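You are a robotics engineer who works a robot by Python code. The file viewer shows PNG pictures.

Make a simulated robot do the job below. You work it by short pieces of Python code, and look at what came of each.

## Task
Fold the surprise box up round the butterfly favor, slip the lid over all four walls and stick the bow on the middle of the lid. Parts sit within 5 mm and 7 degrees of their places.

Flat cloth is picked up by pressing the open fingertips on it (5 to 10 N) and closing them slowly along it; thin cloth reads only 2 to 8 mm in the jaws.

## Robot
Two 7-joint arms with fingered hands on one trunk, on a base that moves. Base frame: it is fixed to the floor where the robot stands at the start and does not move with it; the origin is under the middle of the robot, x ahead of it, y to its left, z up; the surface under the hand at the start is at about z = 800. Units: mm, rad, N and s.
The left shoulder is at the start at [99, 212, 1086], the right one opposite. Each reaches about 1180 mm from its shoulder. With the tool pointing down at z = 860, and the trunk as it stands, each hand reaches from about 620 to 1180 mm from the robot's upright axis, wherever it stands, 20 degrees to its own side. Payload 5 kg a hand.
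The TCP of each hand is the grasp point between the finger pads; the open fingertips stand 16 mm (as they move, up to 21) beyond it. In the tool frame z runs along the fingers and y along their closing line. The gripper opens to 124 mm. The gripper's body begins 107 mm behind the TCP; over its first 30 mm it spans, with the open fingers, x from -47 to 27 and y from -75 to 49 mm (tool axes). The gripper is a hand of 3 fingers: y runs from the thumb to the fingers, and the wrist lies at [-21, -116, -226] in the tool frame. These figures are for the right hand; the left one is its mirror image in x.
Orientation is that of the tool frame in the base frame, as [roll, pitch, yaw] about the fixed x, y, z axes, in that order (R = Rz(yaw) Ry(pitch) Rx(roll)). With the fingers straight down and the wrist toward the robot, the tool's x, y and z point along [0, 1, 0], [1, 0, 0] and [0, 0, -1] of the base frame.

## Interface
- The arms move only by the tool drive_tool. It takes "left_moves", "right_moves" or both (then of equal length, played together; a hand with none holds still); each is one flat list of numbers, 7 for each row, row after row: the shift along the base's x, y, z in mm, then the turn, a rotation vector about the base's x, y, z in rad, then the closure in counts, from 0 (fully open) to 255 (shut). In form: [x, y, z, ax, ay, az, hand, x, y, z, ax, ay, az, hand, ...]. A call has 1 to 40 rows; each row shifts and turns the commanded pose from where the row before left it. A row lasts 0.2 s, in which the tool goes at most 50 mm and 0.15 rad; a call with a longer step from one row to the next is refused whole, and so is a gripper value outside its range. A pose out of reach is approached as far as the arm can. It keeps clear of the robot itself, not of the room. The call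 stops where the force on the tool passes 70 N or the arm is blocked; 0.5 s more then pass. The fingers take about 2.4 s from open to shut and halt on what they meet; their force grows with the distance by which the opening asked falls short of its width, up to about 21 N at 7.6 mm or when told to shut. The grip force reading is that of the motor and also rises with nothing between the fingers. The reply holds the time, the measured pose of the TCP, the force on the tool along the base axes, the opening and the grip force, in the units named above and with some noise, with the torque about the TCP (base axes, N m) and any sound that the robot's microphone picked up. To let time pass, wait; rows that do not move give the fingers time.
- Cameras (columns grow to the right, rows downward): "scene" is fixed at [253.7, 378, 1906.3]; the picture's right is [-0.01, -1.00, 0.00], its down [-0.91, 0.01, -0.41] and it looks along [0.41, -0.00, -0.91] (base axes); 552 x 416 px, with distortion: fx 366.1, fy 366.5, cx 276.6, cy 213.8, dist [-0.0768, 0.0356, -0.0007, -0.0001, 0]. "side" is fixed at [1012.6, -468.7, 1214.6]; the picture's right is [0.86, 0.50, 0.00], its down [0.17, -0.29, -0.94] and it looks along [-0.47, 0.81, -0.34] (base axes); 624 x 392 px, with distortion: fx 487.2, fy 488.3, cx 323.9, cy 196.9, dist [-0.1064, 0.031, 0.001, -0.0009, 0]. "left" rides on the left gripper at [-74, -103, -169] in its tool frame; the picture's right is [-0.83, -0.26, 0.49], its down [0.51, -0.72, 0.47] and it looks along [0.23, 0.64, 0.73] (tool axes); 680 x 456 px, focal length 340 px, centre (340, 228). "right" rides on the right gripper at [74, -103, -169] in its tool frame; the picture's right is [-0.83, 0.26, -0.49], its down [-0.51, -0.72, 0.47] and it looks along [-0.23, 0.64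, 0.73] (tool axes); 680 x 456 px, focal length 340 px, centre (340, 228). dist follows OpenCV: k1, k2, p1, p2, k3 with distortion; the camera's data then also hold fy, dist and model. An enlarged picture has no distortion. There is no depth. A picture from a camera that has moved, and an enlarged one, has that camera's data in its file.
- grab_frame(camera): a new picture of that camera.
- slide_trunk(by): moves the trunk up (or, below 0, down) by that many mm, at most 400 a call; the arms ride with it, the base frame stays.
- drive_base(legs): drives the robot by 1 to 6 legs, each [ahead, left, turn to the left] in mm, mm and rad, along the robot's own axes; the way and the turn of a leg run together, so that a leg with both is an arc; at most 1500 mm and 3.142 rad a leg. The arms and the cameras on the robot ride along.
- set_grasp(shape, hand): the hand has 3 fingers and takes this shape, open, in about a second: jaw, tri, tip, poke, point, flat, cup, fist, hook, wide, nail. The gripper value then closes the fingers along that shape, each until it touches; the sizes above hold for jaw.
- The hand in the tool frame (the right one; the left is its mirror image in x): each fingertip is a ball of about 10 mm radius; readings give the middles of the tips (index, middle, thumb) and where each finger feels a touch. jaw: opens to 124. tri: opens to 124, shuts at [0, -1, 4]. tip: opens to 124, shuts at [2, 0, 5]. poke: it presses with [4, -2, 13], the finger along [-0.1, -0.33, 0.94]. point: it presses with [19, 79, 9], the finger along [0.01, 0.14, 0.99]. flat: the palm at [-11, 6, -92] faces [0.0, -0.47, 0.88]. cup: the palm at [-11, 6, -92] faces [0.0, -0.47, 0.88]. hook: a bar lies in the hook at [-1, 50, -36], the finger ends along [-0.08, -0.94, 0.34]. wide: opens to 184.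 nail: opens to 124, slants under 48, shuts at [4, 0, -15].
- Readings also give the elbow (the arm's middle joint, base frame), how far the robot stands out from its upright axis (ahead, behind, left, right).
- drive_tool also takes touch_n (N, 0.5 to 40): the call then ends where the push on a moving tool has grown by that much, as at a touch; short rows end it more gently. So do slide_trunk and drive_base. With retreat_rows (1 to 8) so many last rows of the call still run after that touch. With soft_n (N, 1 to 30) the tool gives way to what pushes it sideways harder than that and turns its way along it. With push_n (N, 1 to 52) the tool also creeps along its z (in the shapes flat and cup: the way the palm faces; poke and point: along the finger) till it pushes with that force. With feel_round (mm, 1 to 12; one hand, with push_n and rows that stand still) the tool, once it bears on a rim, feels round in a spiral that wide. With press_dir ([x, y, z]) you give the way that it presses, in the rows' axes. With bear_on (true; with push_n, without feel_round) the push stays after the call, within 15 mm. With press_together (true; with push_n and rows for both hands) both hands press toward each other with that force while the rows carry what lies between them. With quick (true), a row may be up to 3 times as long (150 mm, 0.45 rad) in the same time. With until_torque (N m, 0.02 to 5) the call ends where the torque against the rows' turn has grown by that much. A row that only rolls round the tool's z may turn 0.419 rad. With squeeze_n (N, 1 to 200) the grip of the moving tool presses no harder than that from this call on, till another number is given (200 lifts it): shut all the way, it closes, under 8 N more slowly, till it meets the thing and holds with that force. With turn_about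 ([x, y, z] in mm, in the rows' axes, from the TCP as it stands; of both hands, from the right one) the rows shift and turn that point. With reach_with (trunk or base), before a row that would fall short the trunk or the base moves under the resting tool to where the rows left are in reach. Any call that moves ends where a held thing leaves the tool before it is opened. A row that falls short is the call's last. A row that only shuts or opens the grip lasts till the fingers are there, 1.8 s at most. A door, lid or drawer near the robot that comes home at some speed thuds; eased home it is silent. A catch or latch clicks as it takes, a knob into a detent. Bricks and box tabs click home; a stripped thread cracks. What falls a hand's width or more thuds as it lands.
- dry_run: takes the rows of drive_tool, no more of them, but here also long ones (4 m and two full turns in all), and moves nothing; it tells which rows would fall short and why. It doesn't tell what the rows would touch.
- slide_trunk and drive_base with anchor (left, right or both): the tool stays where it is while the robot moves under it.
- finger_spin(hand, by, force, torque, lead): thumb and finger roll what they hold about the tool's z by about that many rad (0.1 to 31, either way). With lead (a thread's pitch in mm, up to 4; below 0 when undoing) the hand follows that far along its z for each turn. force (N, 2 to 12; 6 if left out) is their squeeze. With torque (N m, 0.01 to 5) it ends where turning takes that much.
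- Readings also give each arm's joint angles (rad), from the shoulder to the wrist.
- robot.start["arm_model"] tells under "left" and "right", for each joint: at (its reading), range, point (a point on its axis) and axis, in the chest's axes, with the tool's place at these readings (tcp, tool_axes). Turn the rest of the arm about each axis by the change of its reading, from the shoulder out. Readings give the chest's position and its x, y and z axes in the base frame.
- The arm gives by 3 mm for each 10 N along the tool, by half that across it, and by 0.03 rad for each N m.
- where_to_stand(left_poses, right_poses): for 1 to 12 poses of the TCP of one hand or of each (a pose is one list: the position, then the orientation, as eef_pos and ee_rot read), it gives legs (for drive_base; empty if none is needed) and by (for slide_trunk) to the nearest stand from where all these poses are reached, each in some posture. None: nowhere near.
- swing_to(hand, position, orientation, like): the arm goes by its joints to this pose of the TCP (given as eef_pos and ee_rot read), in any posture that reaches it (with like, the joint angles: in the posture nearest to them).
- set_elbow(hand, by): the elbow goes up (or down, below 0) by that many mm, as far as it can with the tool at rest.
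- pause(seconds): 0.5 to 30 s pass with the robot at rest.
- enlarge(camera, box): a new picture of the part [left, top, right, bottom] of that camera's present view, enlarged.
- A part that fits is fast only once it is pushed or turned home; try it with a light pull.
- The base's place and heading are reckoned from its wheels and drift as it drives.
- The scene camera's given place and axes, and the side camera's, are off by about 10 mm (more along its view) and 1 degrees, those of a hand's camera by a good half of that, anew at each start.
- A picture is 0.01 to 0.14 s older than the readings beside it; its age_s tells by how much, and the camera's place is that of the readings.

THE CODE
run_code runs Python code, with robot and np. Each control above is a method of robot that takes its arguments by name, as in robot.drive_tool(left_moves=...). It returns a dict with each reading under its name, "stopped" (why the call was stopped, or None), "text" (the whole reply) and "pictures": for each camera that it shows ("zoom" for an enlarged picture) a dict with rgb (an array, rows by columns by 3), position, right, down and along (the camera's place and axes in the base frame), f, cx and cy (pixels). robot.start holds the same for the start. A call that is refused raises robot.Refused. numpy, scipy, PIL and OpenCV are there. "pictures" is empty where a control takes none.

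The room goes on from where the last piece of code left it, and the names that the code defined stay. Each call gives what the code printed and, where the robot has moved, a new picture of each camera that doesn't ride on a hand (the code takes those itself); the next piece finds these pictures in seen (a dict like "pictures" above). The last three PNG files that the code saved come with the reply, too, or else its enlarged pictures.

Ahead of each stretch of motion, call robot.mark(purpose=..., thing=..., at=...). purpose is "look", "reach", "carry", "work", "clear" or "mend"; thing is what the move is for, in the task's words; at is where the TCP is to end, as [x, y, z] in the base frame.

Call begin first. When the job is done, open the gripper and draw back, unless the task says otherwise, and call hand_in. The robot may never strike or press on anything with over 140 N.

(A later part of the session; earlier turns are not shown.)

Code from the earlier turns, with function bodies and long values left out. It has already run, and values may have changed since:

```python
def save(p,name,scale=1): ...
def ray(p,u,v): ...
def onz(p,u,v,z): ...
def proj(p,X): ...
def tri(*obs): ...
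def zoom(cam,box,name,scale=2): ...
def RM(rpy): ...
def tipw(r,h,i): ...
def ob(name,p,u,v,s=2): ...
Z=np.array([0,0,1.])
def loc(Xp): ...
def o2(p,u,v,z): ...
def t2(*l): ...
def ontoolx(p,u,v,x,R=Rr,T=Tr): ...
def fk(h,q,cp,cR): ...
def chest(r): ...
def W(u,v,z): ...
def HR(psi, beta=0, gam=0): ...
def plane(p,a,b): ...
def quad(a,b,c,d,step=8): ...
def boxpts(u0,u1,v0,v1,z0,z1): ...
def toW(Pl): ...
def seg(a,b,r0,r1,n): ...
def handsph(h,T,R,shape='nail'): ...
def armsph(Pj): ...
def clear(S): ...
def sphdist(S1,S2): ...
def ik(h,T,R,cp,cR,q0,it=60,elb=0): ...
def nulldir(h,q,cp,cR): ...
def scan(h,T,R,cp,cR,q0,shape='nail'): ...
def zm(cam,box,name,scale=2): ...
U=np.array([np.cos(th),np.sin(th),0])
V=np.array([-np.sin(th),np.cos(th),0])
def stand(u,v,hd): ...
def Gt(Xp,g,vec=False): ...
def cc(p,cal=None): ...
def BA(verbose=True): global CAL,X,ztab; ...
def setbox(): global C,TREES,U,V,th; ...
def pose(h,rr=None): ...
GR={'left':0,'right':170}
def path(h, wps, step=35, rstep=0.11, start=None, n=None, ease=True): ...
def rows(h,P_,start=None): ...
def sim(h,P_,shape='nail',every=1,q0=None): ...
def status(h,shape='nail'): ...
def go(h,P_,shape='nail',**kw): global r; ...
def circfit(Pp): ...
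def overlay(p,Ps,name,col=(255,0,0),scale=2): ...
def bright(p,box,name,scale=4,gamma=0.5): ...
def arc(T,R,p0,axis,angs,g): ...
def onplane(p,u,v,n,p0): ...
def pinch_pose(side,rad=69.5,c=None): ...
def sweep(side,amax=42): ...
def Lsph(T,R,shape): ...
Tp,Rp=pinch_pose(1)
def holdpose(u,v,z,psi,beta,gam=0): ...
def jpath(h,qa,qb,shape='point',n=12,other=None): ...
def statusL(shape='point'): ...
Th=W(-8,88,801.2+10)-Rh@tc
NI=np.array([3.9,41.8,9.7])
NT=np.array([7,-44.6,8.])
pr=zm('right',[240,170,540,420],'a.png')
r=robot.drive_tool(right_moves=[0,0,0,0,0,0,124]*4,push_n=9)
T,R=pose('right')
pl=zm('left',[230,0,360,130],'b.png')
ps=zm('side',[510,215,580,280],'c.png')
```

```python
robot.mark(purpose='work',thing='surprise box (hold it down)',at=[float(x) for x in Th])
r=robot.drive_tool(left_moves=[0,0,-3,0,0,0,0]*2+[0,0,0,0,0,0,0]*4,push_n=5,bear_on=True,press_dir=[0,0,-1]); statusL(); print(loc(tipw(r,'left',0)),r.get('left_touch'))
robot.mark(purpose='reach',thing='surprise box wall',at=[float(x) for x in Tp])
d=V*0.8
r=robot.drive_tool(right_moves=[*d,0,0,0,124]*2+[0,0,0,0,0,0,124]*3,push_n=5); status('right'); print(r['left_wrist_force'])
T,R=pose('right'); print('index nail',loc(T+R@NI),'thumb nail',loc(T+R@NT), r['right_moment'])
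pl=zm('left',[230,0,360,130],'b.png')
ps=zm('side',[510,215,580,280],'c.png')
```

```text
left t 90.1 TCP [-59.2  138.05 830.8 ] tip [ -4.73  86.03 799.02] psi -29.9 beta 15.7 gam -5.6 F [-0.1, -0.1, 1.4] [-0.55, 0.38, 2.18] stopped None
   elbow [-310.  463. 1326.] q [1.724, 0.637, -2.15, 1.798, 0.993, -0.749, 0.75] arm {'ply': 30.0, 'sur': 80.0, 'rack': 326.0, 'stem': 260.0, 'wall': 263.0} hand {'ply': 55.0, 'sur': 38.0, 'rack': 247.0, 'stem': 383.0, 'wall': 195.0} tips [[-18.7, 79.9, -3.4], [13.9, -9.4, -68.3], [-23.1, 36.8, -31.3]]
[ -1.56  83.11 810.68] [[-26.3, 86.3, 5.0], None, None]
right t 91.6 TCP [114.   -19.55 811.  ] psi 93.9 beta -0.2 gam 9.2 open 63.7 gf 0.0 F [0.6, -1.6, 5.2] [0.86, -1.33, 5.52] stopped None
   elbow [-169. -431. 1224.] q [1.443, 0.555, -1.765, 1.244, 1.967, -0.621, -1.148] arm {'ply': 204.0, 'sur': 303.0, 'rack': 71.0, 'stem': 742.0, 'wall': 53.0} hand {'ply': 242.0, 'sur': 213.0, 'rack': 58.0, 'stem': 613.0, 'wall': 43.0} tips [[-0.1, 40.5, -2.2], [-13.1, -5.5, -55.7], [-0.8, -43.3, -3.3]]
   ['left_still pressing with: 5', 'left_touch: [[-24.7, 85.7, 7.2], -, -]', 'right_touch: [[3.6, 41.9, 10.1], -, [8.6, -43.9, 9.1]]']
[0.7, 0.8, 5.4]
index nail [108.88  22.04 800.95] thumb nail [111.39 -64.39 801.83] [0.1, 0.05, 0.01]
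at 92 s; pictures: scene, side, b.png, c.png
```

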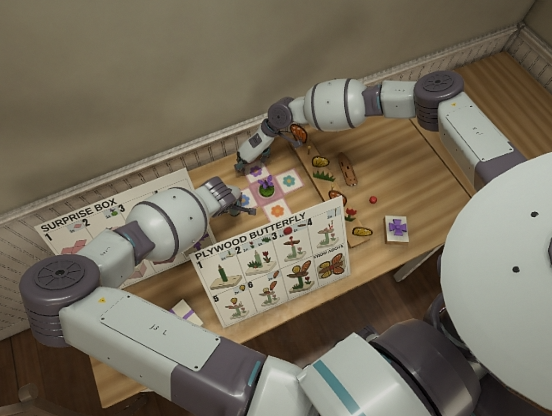

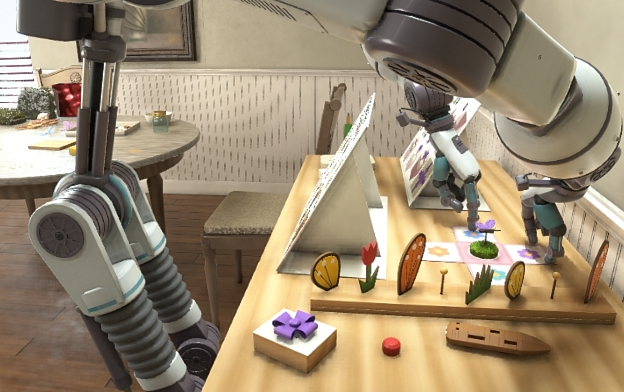

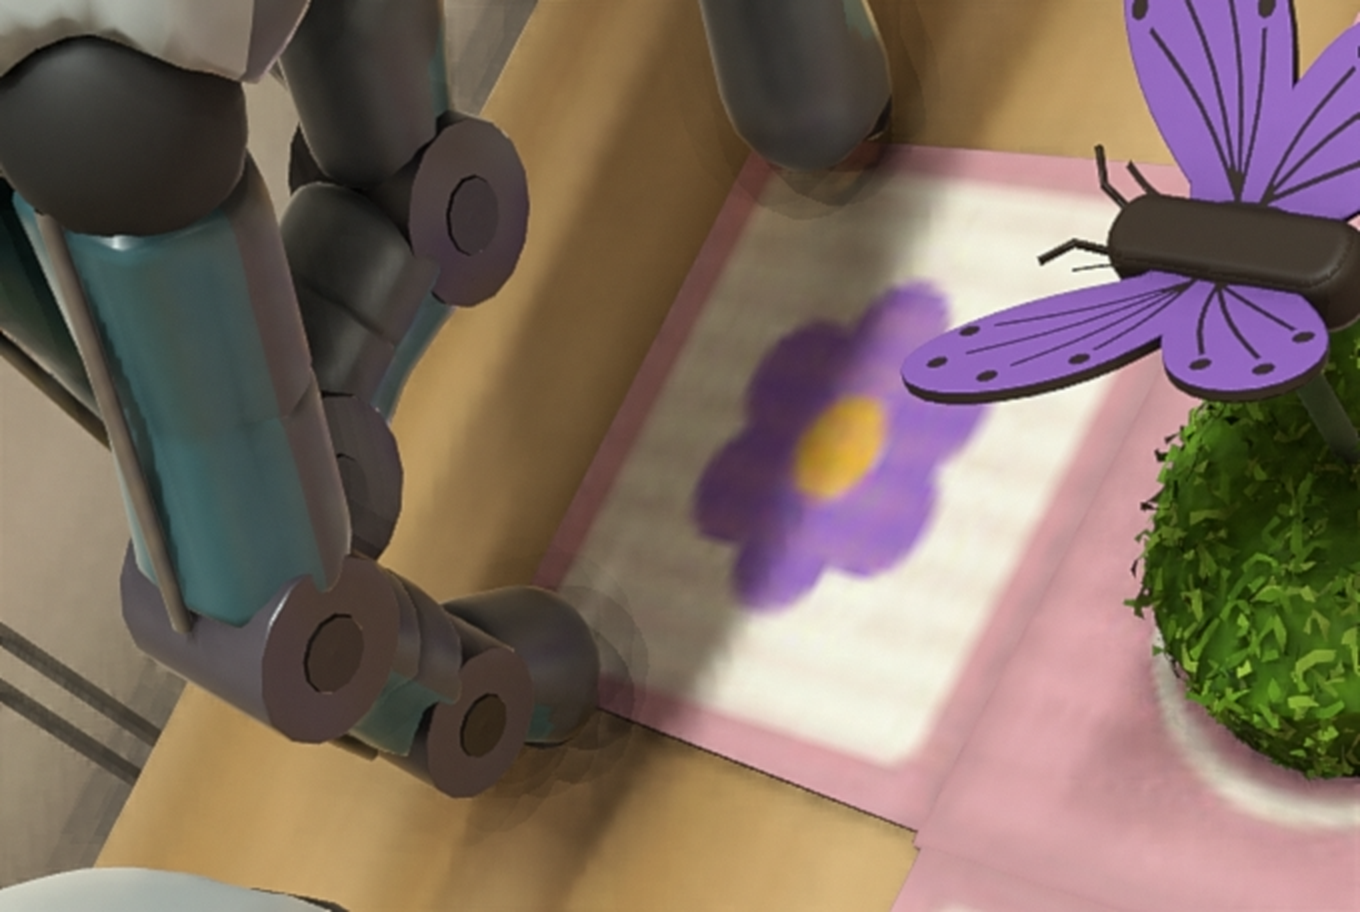

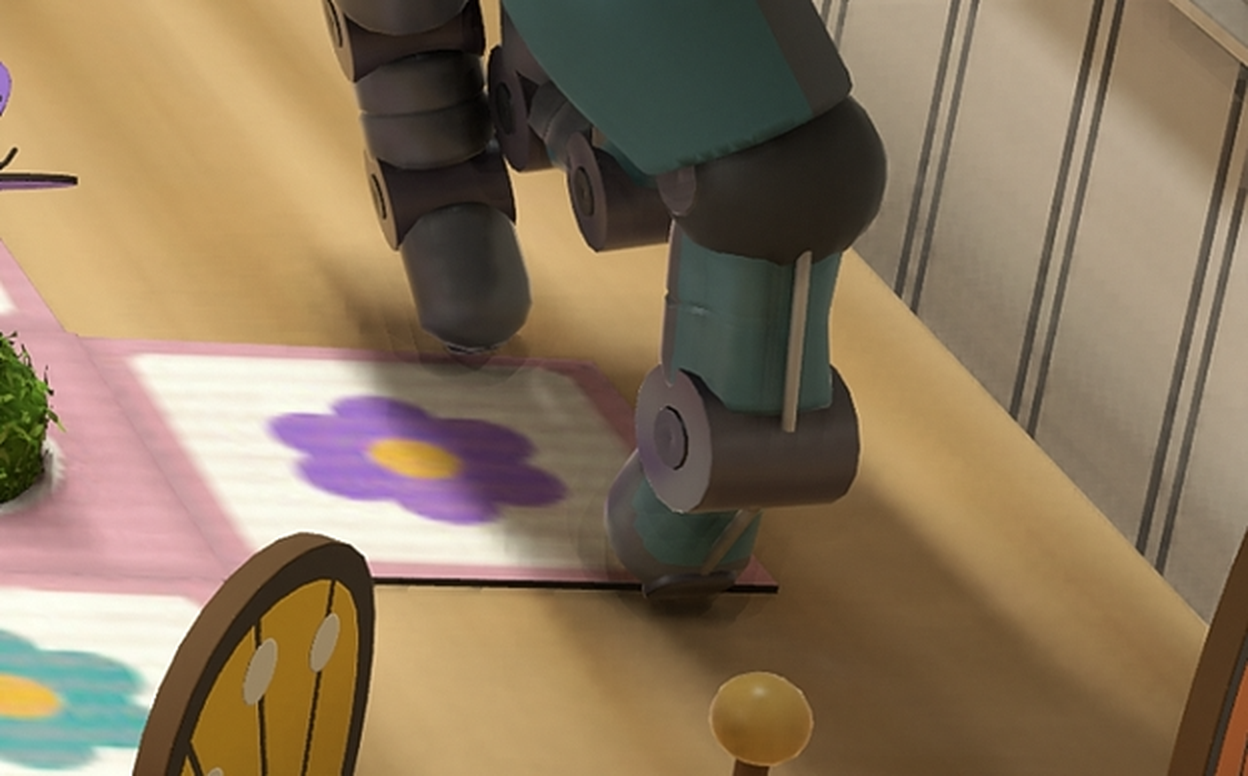

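```python
pz=zm('scene',[235,150,275,180],'a.png')
pr=zm('right',[310,215,390,285],'b.png')
ps2=zm('side',[535,238,565,258],'c.png')
bright(pz,[0,0,552,416],'a.png',2,0.7); 
```

```text
at 92 s; pictures: b.png, c.png, a.png
```

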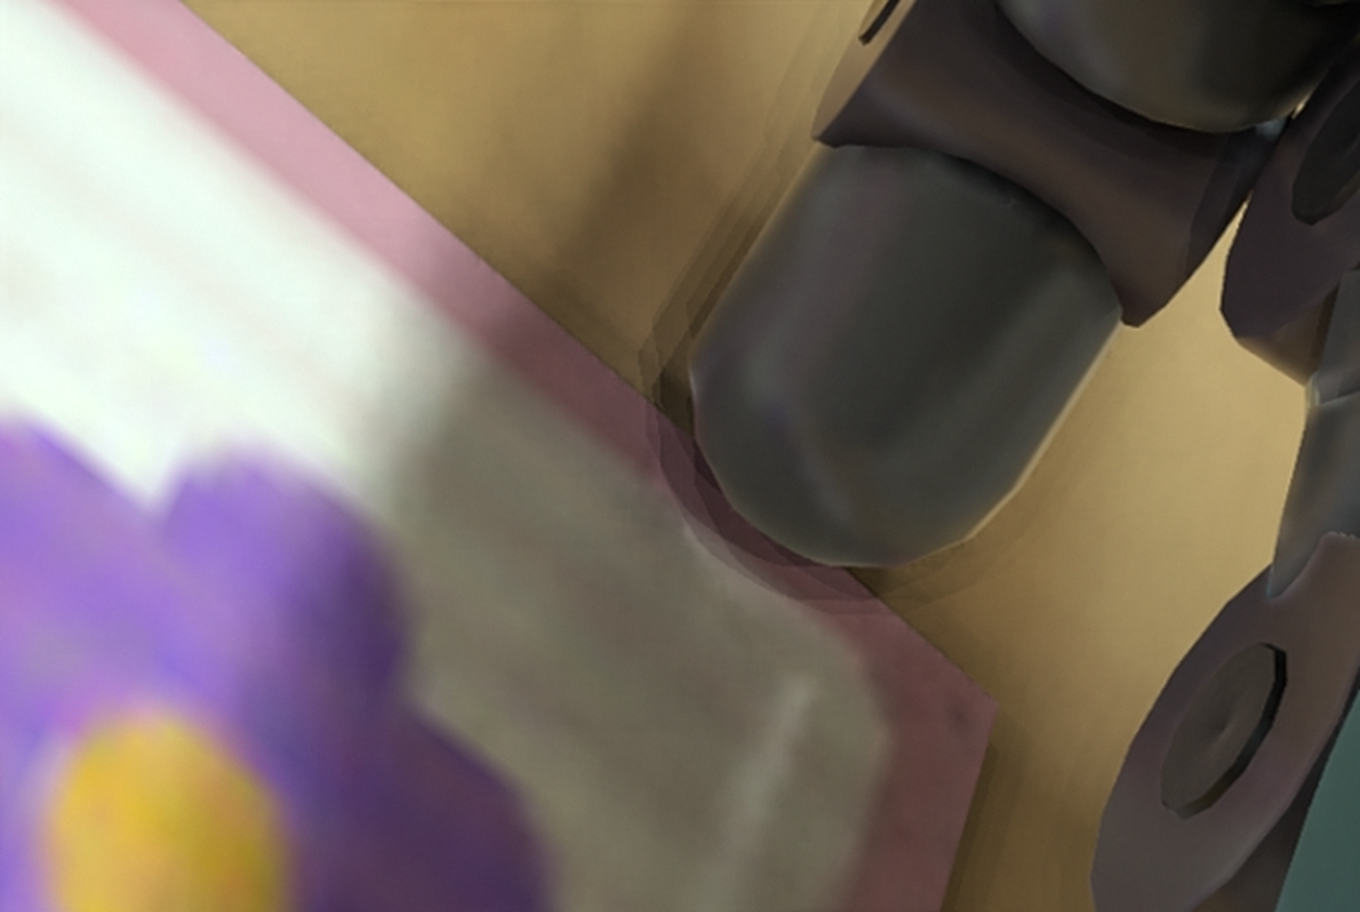

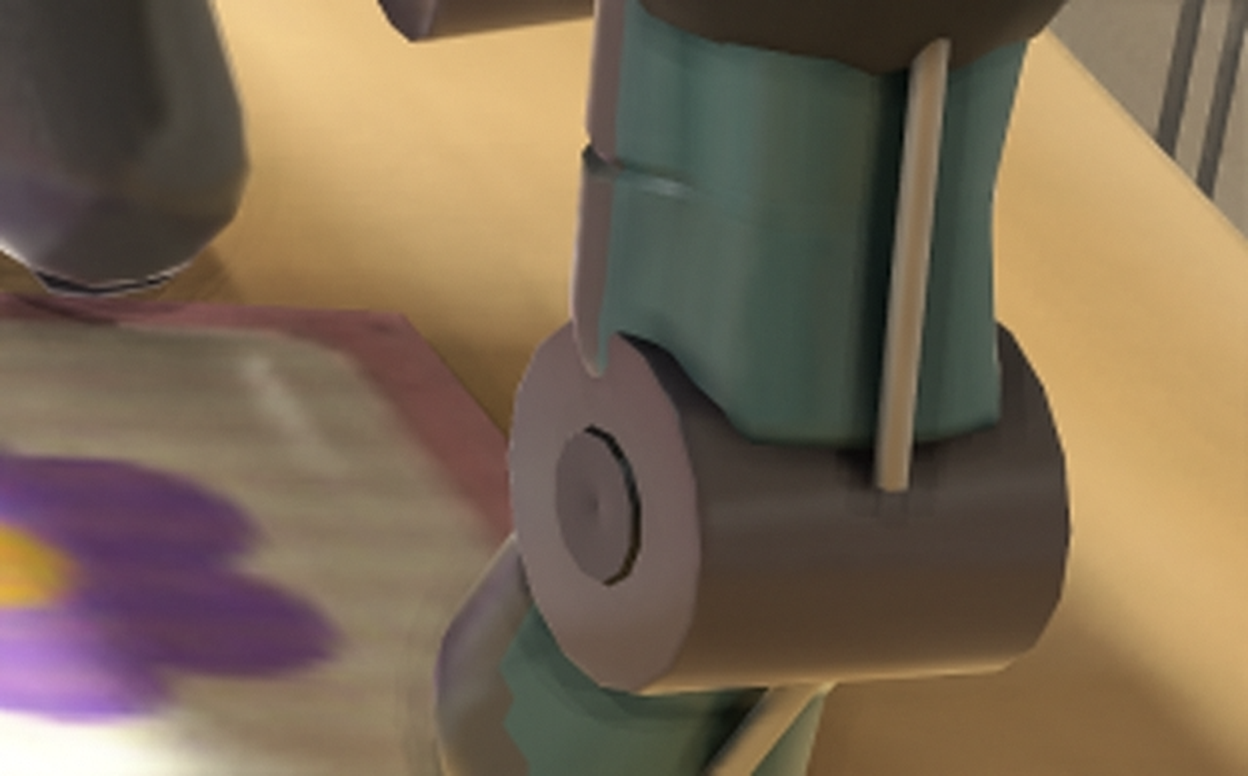

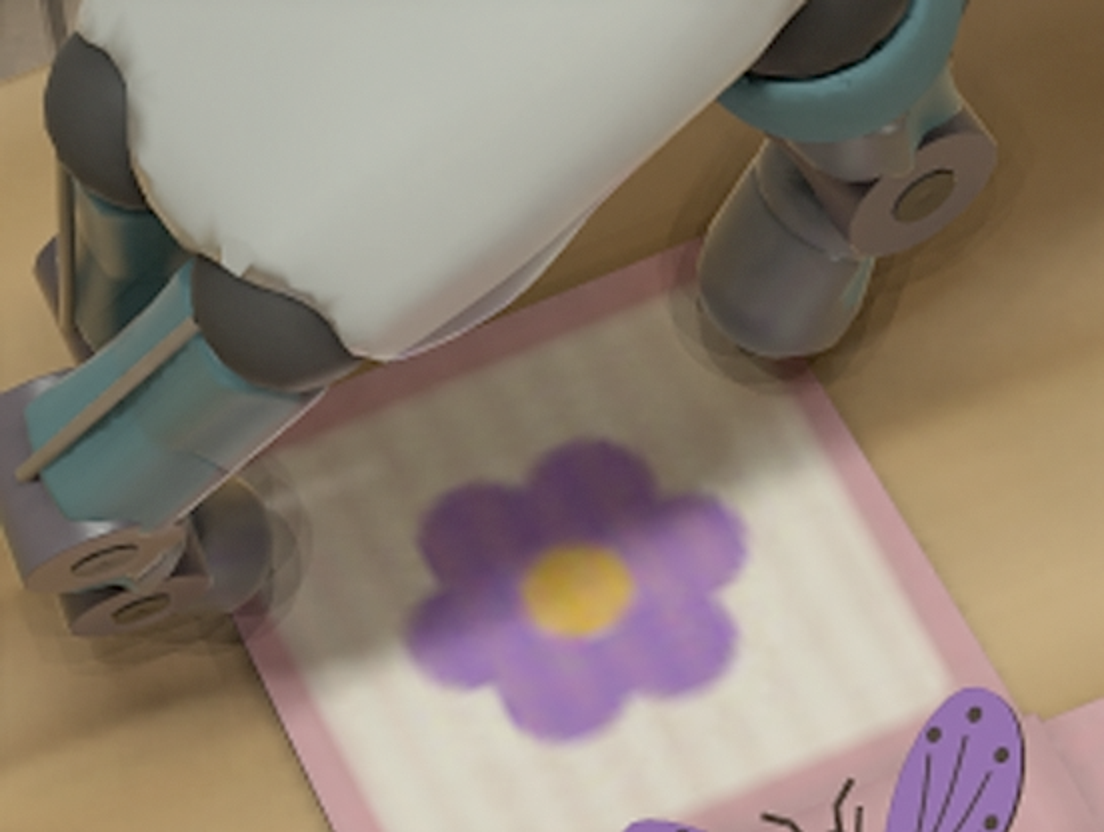

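```python
pr2=zm('right',[240,170,540,420],'a.png')
T,R=pose('right')
for zc in (801.2,802.2):
    a=loc(o2(pr,996,702,zc)); b=loc(o2(pr,186,0,zc)); print(zc,a,b,'edge v at 109:',np.interp(109,[b[0],a[0]],[b[1],a[1]]))
print(loc(T+R@np.array([3.6,41.9,10.1])),loc(T+R@np.array([8.6,-43.9,9.1])))
print(r['left_wrist_force'],r['left_fingertips'],loc(pose('left')[0]),loc(r['left_elbow']))
```

```text
801.2 [133.09  20.43 801.2 ] [ 71.78  22.37 801.2 ] edge v at 109: 21.19384370343349
802.2 [132.4   19.53 802.2 ] [ 71.46  21.46 802.2 ] edge v at 109: 20.269792170113814
[109.23  22.16 800.6 ] [109.94 -63.78 800.49]
[0.7, 0.8, 5.4] [[-19.4, 78.4, -0.5], [13.9, -9.4, -68.3], [-23.1, 36.8, -31.3]] [-56.94 134.07 833.1 ] [-310.65  468.86 1327.1 ]
at 92 s; pictures: a.png
```

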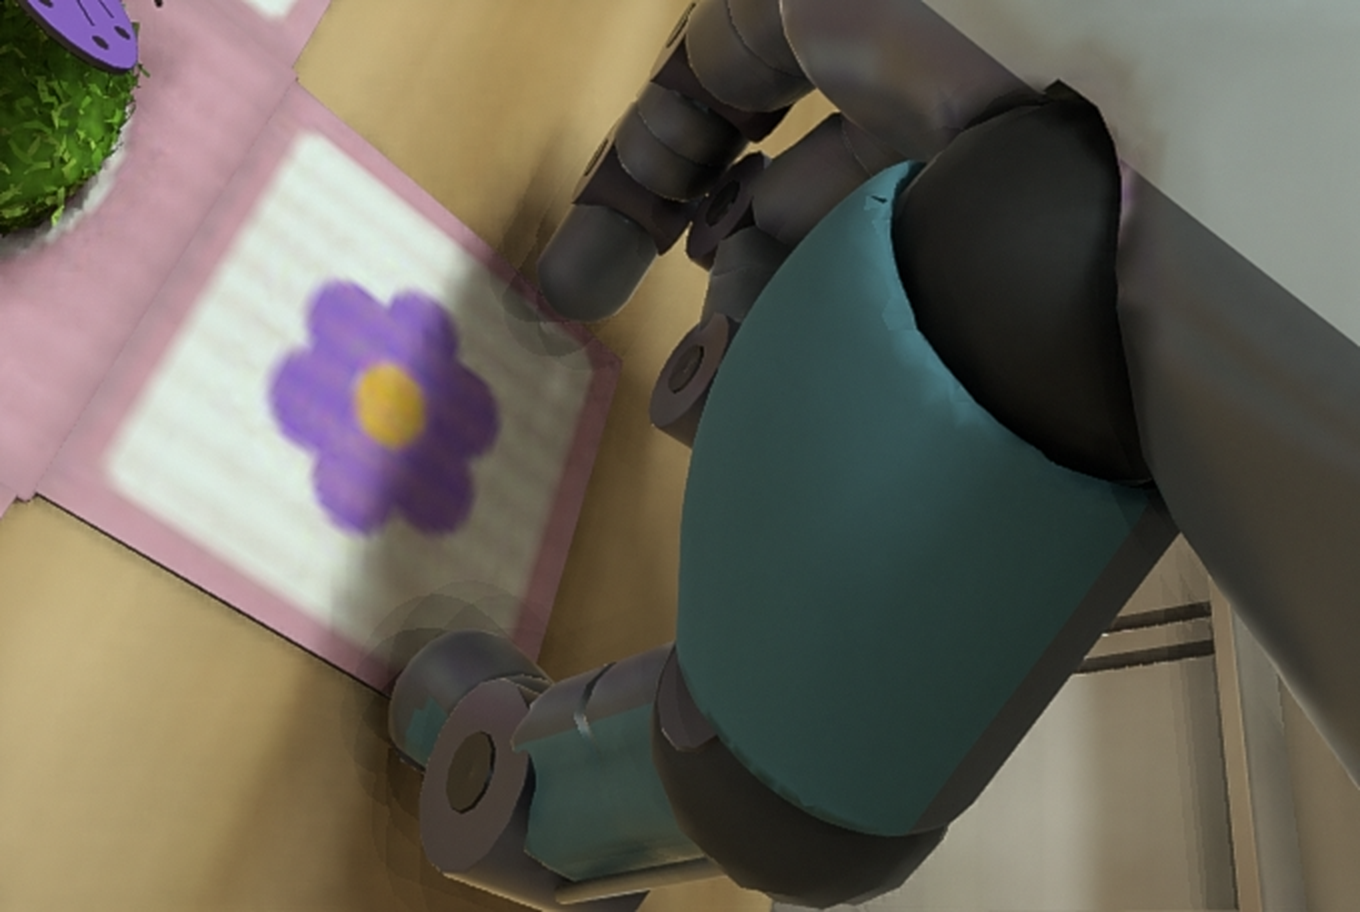

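```python
print(loc(o2(pr2,388,696,801.75)),loc(o2(pr2,36,493,801.75)))
r=robot.drive_tool(right_moves=[0,0,0,0,0,0,124]*3,push_n=9); status('right')
r=robot.drive_tool(right_moves=[0,0,0,0,0,0,132]*4,squeeze_n=6); GR['right']=132; status('right'); print(r['left_wrist_force'])
ps=zm('side',[490,215,580,280],'c.png')
```

```text
[109.59 -62.68 801.75] [ 48.65 -65.47 801.75]
right t 92.7 TCP [114.09 -19.36 810.8 ] psi 93.9 beta -0.1 gam 9.2 open 63.7 gf 0.0 F [0.7, -2.9, 8.9] [0.81, -2.04, 7.8] stopped None
   elbow [-166. -433. 1219.] q [1.443, 0.553, -1.765, 1.243, 1.965, -0.623, -1.147] arm {'ply': 204.0, 'sur': 301.0, 'rack': 72.0, 'stem': 741.0, 'wall': 53.0} hand {'ply': 242.0, 'sur': 213.0, 'rack': 59.0, 'stem': 613.0, 'wall': 43.0} tips [[-0.1, 40.5, -2.2], [-13.1, -5.5, -55.7], [-0.8, -43.3, -3.3]]
   ['left_still pressing with: 5', 'left_touch: [[-25.7, 85.7, 7.4], -, -]', 'right_touch: [[3.6, 42.1, 8.6], -, [7.8, -44.3, 8.9]]']
right t 94.2 TCP [114.57 -18.05 808.  ] psi 93.7 beta 0.0 gam 9.3 open 62.8 gf 6.6 F [1.6, -0.7, 6.5] [0.76, -0.82, 7.58] stopped None
   elbow [-165. -428. 1223.] q [1.443, 0.552, -1.766, 1.243, 1.962, -0.621, -1.145] arm {'ply': 203.0, 'sur': 300.0, 'rack': 71.0, 'stem': 740.0, 'wall': 53.0} hand {'ply': 240.0, 'sur': 213.0, 'rack': 57.0, 'stem': 612.0, 'wall': 44.0} tips [[0.1, 40.3, -3.1], [-13.1, -4.2, -70.4], [0.0, -41.8, -4.0]]
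   ['left_still pressing with: 5', 'left_touch: [[-24.6, 83.2, 8.9], -, -]', 'right_touch: [[1.8, 40.4, 8.0], -, [-0.9, -41.7, 8.8]]']
[-0.9, -0.2, 5.7]
at 94 s; pictures: scene, side, c.png
```

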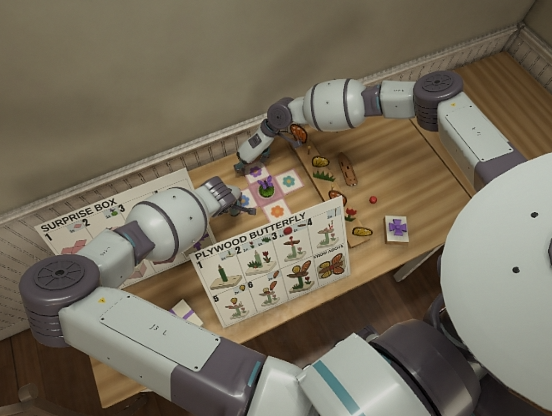

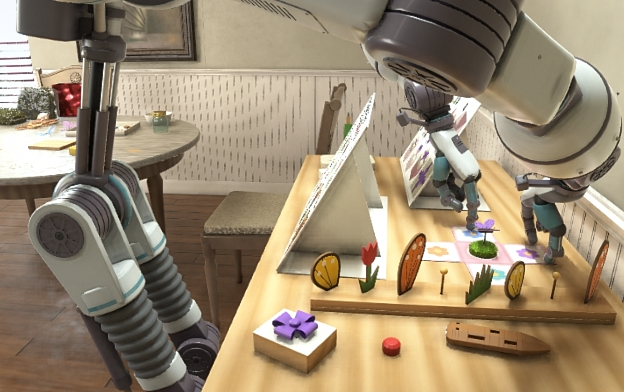

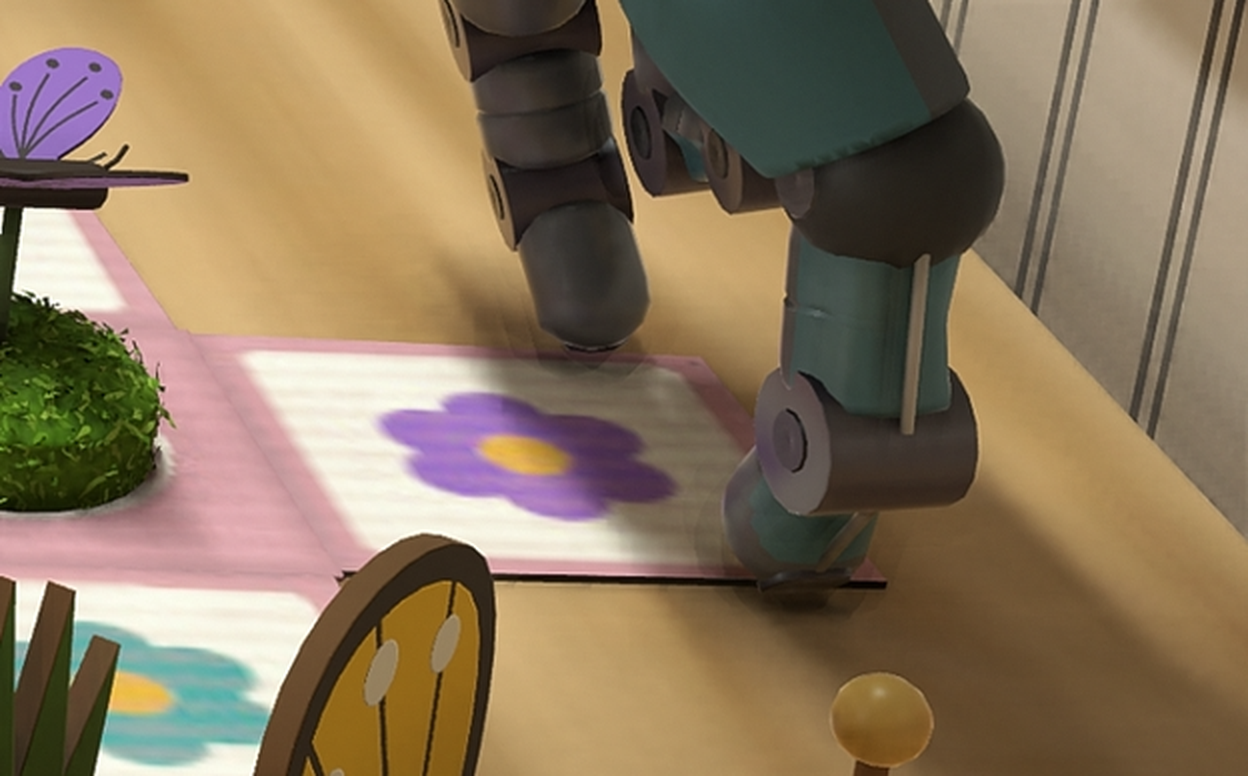

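```python
T,R=pose('right'); Tg,Rg=T.copy(),R.copy()
h0=W(47.3,0,800.3)
PA=arc(T,R,h0,-V,np.arange(2,52,2.),132)
sim('right',PA,'nail',every=3)
SL=Lsph(*pose('left'),'point'); print([round(sphdist(SL,handsph('right',a,b))) for a,b,g in PA[::4]])
PA=arc(T,R,h0,-V,[1.5,4,7,10,13,16,19,22,25,28,30],132)
robot.mark(purpose='work',thing='surprise box wall',at=[float(x) for x in PA[-1][0]])
r=robot.drive_tool(right_moves=[0,0,3.5,0,0,0,132]+rows('right',PA)); status('right'); print(r['left_wrist_force'])
ps=zm('side',[415,170,585,290],'c.png')
```

```text
0 [114. -18. 810.] True elb [-166. -434. 1227.] wall 62.0 hand wall 52.0 [ 1.45  0.56 -1.79  1.27  1.92 -0.58 -1.12]
3 [113. -18. 817.] True elb [-166. -447. 1244.] rack 78.0 hand rack 64.0 [ 1.5   0.59 -1.86  1.37  1.79 -0.45 -1.01]
6 [111. -18. 824.] True elb [-163. -453. 1266.] rack 85.0 hand rack 59.0 [ 1.56  0.6  -1.96  1.45  1.58 -0.32 -0.81]
9 [108. -18. 831.] True elb [-168. -464. 1267.] rack 95.0 hand rack 56.0 [ 1.56  0.63 -1.97  1.53  1.15 -0.27 -0.46]
12 [104. -18. 837.] True elb [-189. -487. 1229.] rack 105.0 hand rack 55.0 [ 1.44  0.68 -1.81  1.6   0.81 -0.35 -0.3 ]
15 [100. -18. 842.] True elb [-210. -502. 1196.] rack 95.0 hand rack 47.0 [ 1.32  0.71 -1.68  1.65  0.56 -0.41 -0.23]
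18 [ 96. -18. 848.] True elb [-231. -512. 1165.] rack 72.0 hand rack 39.0 [ 1.21  0.73 -1.57  1.7   0.35 -0.45 -0.18]
21 [ 90. -18. 853.] True elb [-252. -519. 1137.] rack 50.0 hand rack 33.0 [ 1.11  0.74 -1.47  1.74  0.15 -0.48 -0.14]
24 [ 85. -18. 857.] True elb [-274. -523. 1110.] rack 30.0 hand rack 32.0 [ 1.01  0.74 -1.39  1.77 -0.04 -0.49 -0.11]
[79, 71, 60, 49, 39, 31, 24]
right t 97.1 TCP [101.39 -18.59 842.5 ] psi 93.5 beta 2.0 gam 38.9 open 62.8 gf 5.3 F [-0.1, 0.9, -0.2] None stopped None
   elbow [-202. -498. 1211.] q [1.379, 0.705, -1.737, 1.639, 0.661, -0.389, -0.253] arm {'ply': 127.0, 'sur': 291.0, 'rack': 106.0, 'stem': 691.0, 'wall': 178.0} hand {'ply': 157.0, 'sur': 184.0, 'rack': 51.0, 'stem': 592.0, 'wall': 105.0} tips [[1.4, 40.6, -3.3], [-12.5, -2.7, -70.8], [0.4, -41.5, -4.2]]
   ['left_still pressing with: 5', 'left_touch: [[-24.9, 86.0, 6.4], -, -]', 'right_touch: [[2.1, 40.9, 7.3], -, [-5.9, -40.8, 9.0]]']
[-0.4, 0.6, 4.8]
at 97 s; pictures: scene, side, c.png
```

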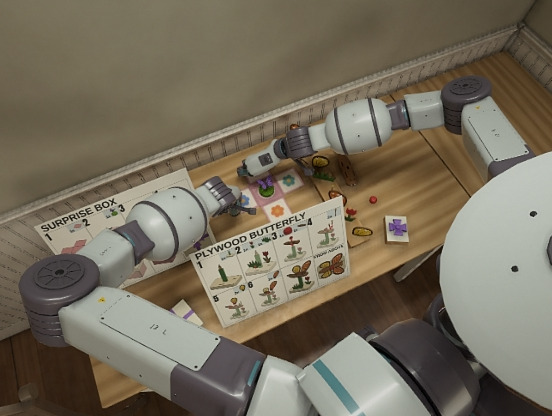

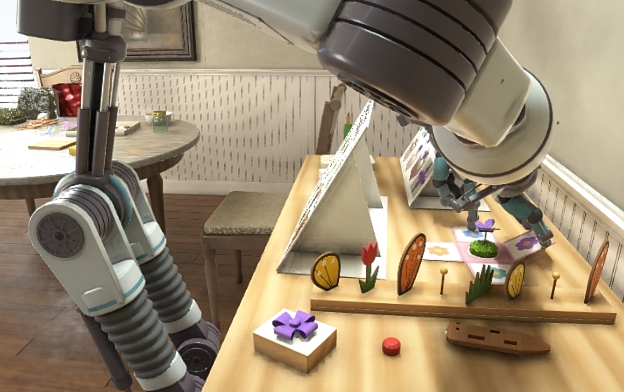

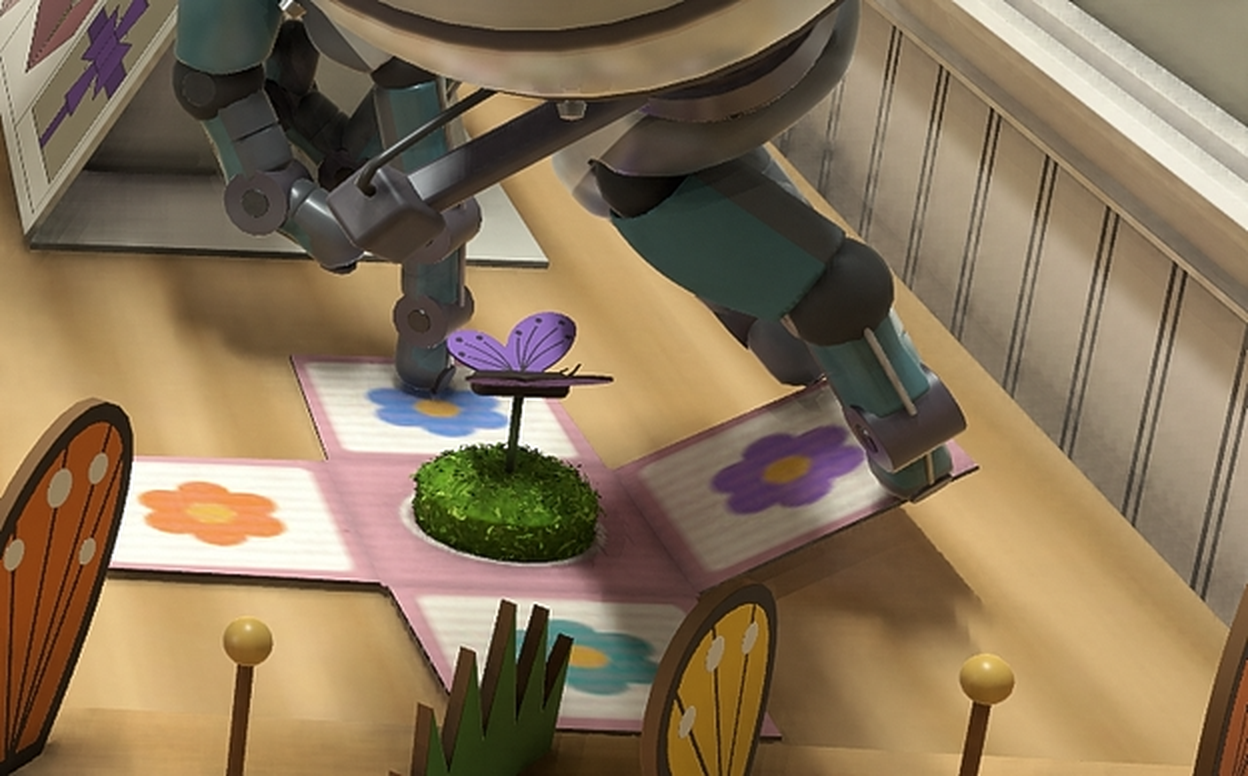

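```python
PA=arc(Tg,Rg,h0,-V,[30,33,36,39,41.5,43],132)
robot.mark(purpose='work',thing='surprise box wall',at=[float(x) for x in PA[-1][0]])
r=robot.drive_tool(right_moves=rows('right',PA[1:],start=PA[0][:2])); status('right'); print(r['left_wrist_force'])
ps0=zm('side',[415,170,585,290],'a.png')
if r['stopped'] is None:
    r=robot.drive_tool(right_moves=[0,0,0,0,0,0,105]); GR['right']=105; status('right')
ps=zm('side',[415,170,585,290],'c.png')
```

```text
right t 98.6 TCP [ 91.21 -20.26 853.7 ] psi 93.0 beta 2.6 gam 52.1 open 62.8 gf 5.4 F [-0.3, -0.3, -1.3] None stopped None
   elbow [-247. -521. 1141.] q [1.138, 0.744, -1.494, 1.738, 0.197, -0.471, -0.154] arm {'ply': 91.0, 'sur': 297.0, 'rack': 57.0, 'stem': 676.0, 'wall': 228.0} hand {'ply': 113.0, 'sur': 177.0, 'rack': 32.0, 'stem': 585.0, 'wall': 118.0} tips [[1.4, 40.6, -3.3], [-13.3, -1.8, -71.1], [1.5, -42.0, -4.7]]
   ['left_still pressing with: 5', 'left_touch: [[-26.1, 85.1, 7.2], -, -]', 'right_touch: [[1.2, 41.1, 7.6], -, [-4.4, -40.8, 8.4]]']
[-0.5, 0.4, 3.9]
right t 100.1 TCP [ 91.21 -20.26 853.6 ] psi 92.9 beta 2.6 gam 52.1 open 74.8 gf 0.1 F [0.3, -0.8, 0.3] [0.06, 0.01, -0.23] stopped None
   elbow [-247. -521. 1141.] q [1.134, 0.744, -1.492, 1.738, 0.194, -0.473, -0.152] arm {'ply': 90.0, 'sur': 297.0, 'rack': 56.0, 'stem': 676.0, 'wall': 229.0} hand {'ply': 113.0, 'sur': 177.0, 'rack': 33.0, 'stem': 585.0, 'wall': 119.0} tips [[-0.6, 46.5, 6.1], [-12.8, -4.6, -56.9], [0.6, -46.8, 2.8]]
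   ['left_still pressing with: 5', 'left_touch: [[-24.7, 85.3, 6.9], -, -]']
at 100 s; pictures: scene, side, a.png, c.png
```

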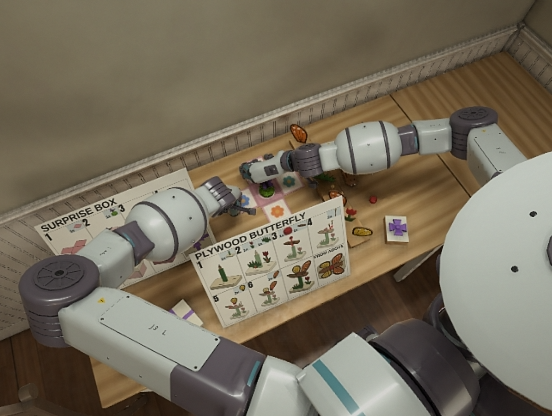

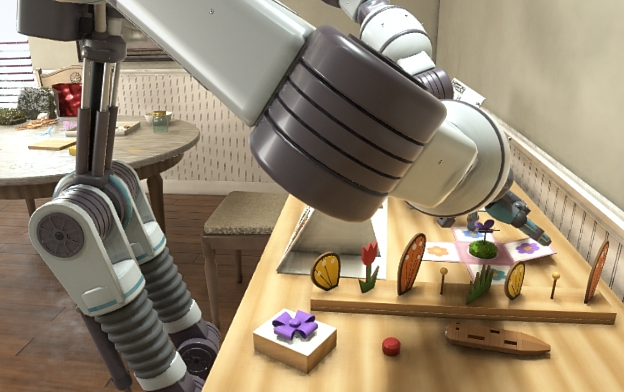

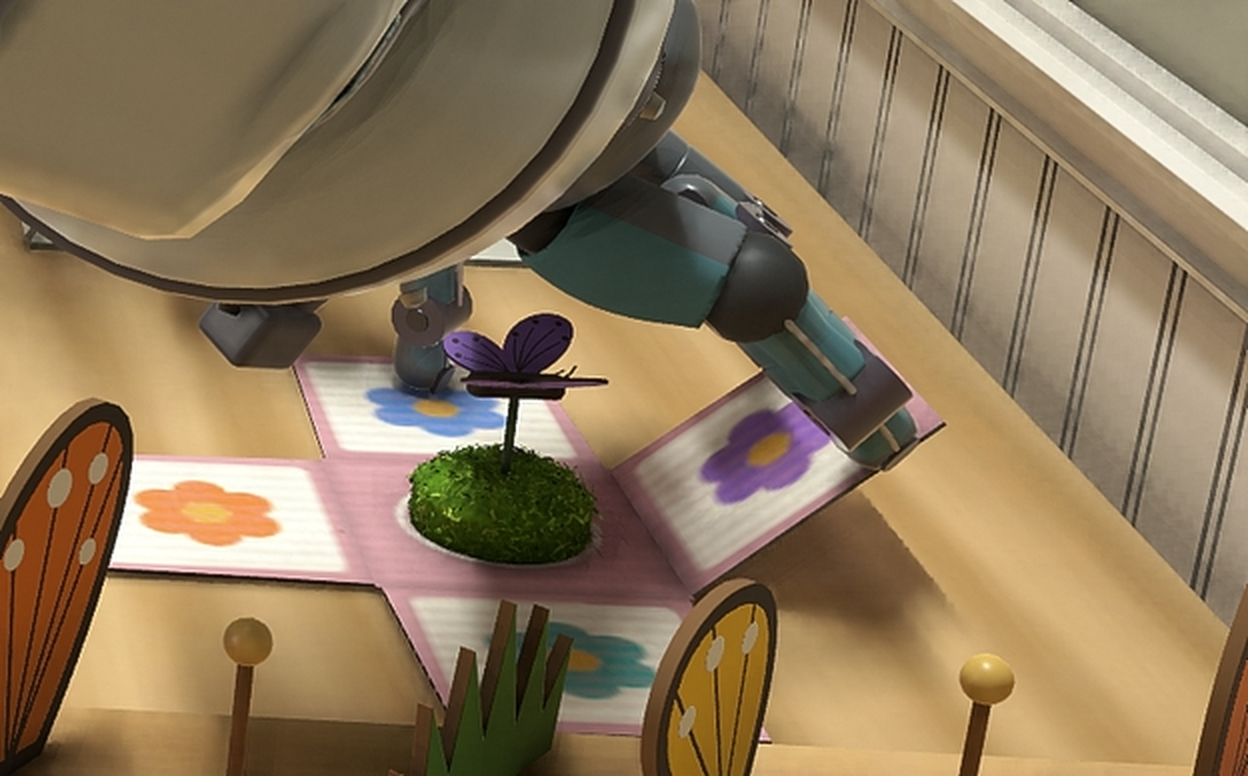

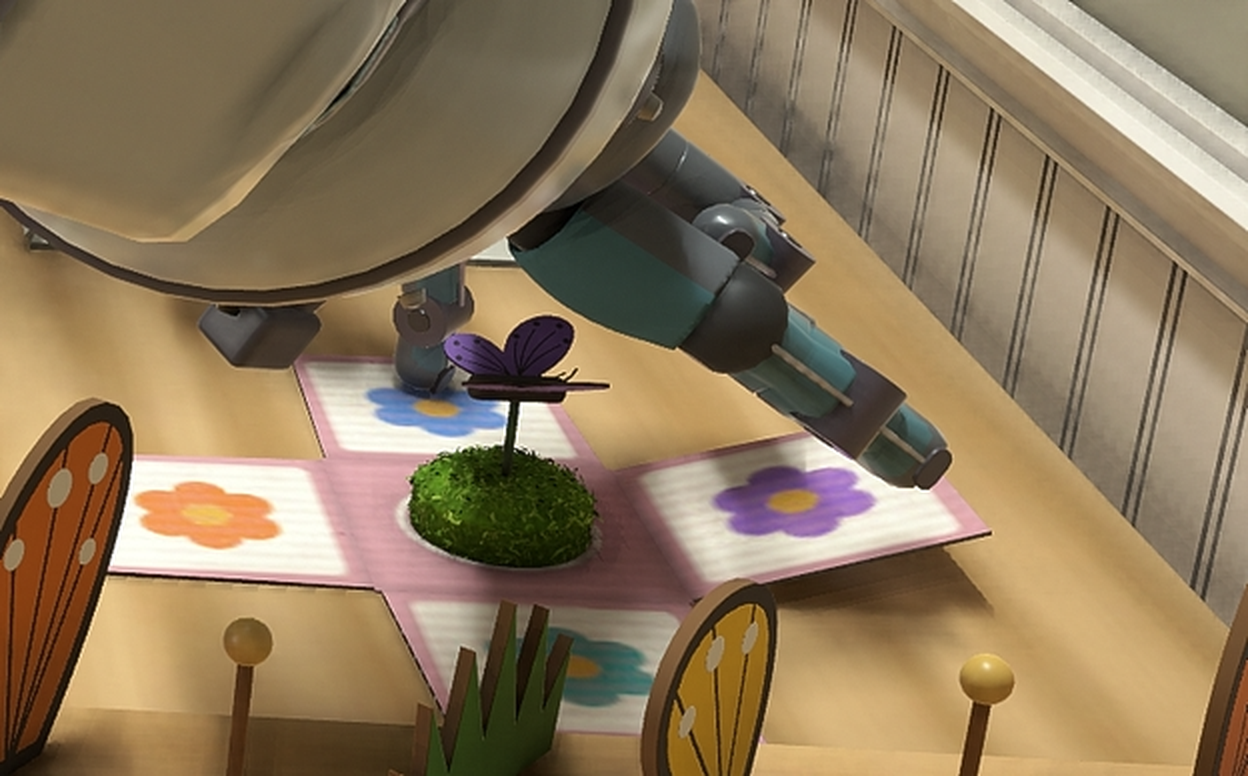

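```python
from scipy.optimize import least_squares, brentq
def ray(p,u,v):
    q=cc(p); d=q['along']+q['right']*((u/2-q['cx'])/q['f'])+q['down']*((v/2-q['cy'])/q['f']); return q['position'],d/np.linalg.norm(d)
def onv(p,u,v,vv):
    o,d=ray(p,u,v); t=(vv-loc(o)[1])/(d@V); return loc(o+t*d)
def onu(p,u,v,uu):
    o,d=ray(p,u,v); t=(uu-loc(o)[0])/(d@U); return loc(o+t*d)
for p_,uv in [(ps,(990,532)),(ps0,(945,424))]:
    a=onv(p_,*uv,-61.5); print(a,np.degrees(np.arctan2(a[2]-800.6,a[0]-45)),np.hypot(a[2]-800.6,a[0]-45))
print([loc(o2(ps,*uv,801.2)) for uv in [(378,587),(327,459),(610,469),(293,357),(694,600)]])
pl=zm('left',[280,0,480,140],'a.png')
pr=zm('right',[100,130,440,420],'b.png')
pz=zm('scene',[225,145,315,225],'c.png')
```

```text
[126.12 -61.5  824.91] 16.68054466730485 84.68707395436626
[108.35 -61.5  858.07] 42.21501421623119 85.53730205449511
Traceback (most recent call last):
  File "code10", line 9, in o2
    def o2(p,u,v,z): return onz(cc(p),u/2,v/2,z)
                            ~~~^^^^^^^^^^^^^^^^^
  File "code4", line 6, in onz
    o,d=ray(p,u,v); return o+d*(z-o[2])/d[2]
        ~~~^^^^^^^
  File "code78", line 3, in ray
    q=cc(p); d=q['along']+q['right']*((u/2-q['cx'])/q['f'])+q['down']*((v/2-q['cy'])/q['f']); return q['position'],d/np.linalg.norm(d)
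  File "code22", line 8, in cc
    cal=cal or CAL; c=cal[p['cam']]
                          ~^^^^^^^
KeyError: 'cam'
at 100 s; pictures: none, as the robot has not moved
```

```python
def ray(p,u,v):
    d=np.array(p['along'],float)+np.array(p['right'])*((u-p['cx'])/p['f'])+np.array(p['down'])*((v-p['cy'])/p['f']); return np.array(p['position'],float),d/np.linalg.norm(d)
def onv(p,u,v,vv):
    o,d=ray(cc(p),u/2,v/2); t=(vv-loc(o)[1])/(d@V); return loc(o+t*d)
def onu(p,u,v,uu):
    o,d=ray(cc(p),u/2,v/2); t=(uu-loc(o)[0])/(d@U); return loc(o+t*d)
print(loc(o2(pr2,388,696,801.75)))
print([loc(o2(ps,*uv,801.2)) for uv in [(378,587),(327,459),(610,469),(293,357),(694,600)]])
pl=zm('left',[280,0,480,140],'a.png')
pr=zm('right',[100,130,440,420],'b.png')
pz=zm('scene',[225,145,315,225],'c.png')
```

```text
[109.59 -62.68 801.75]
[array([-44.5 , -65.39, 801.2 ]), array([-44.13,  23.1 , 801.2 ]), array([ 44.34,  23.8 , 801.2 ]), array([-41.49, 106.52, 801.2 ]), array([ 45.57, -65.27, 801.2 ])]
at 100 s; pictures: a.png, b.png, c.png
```

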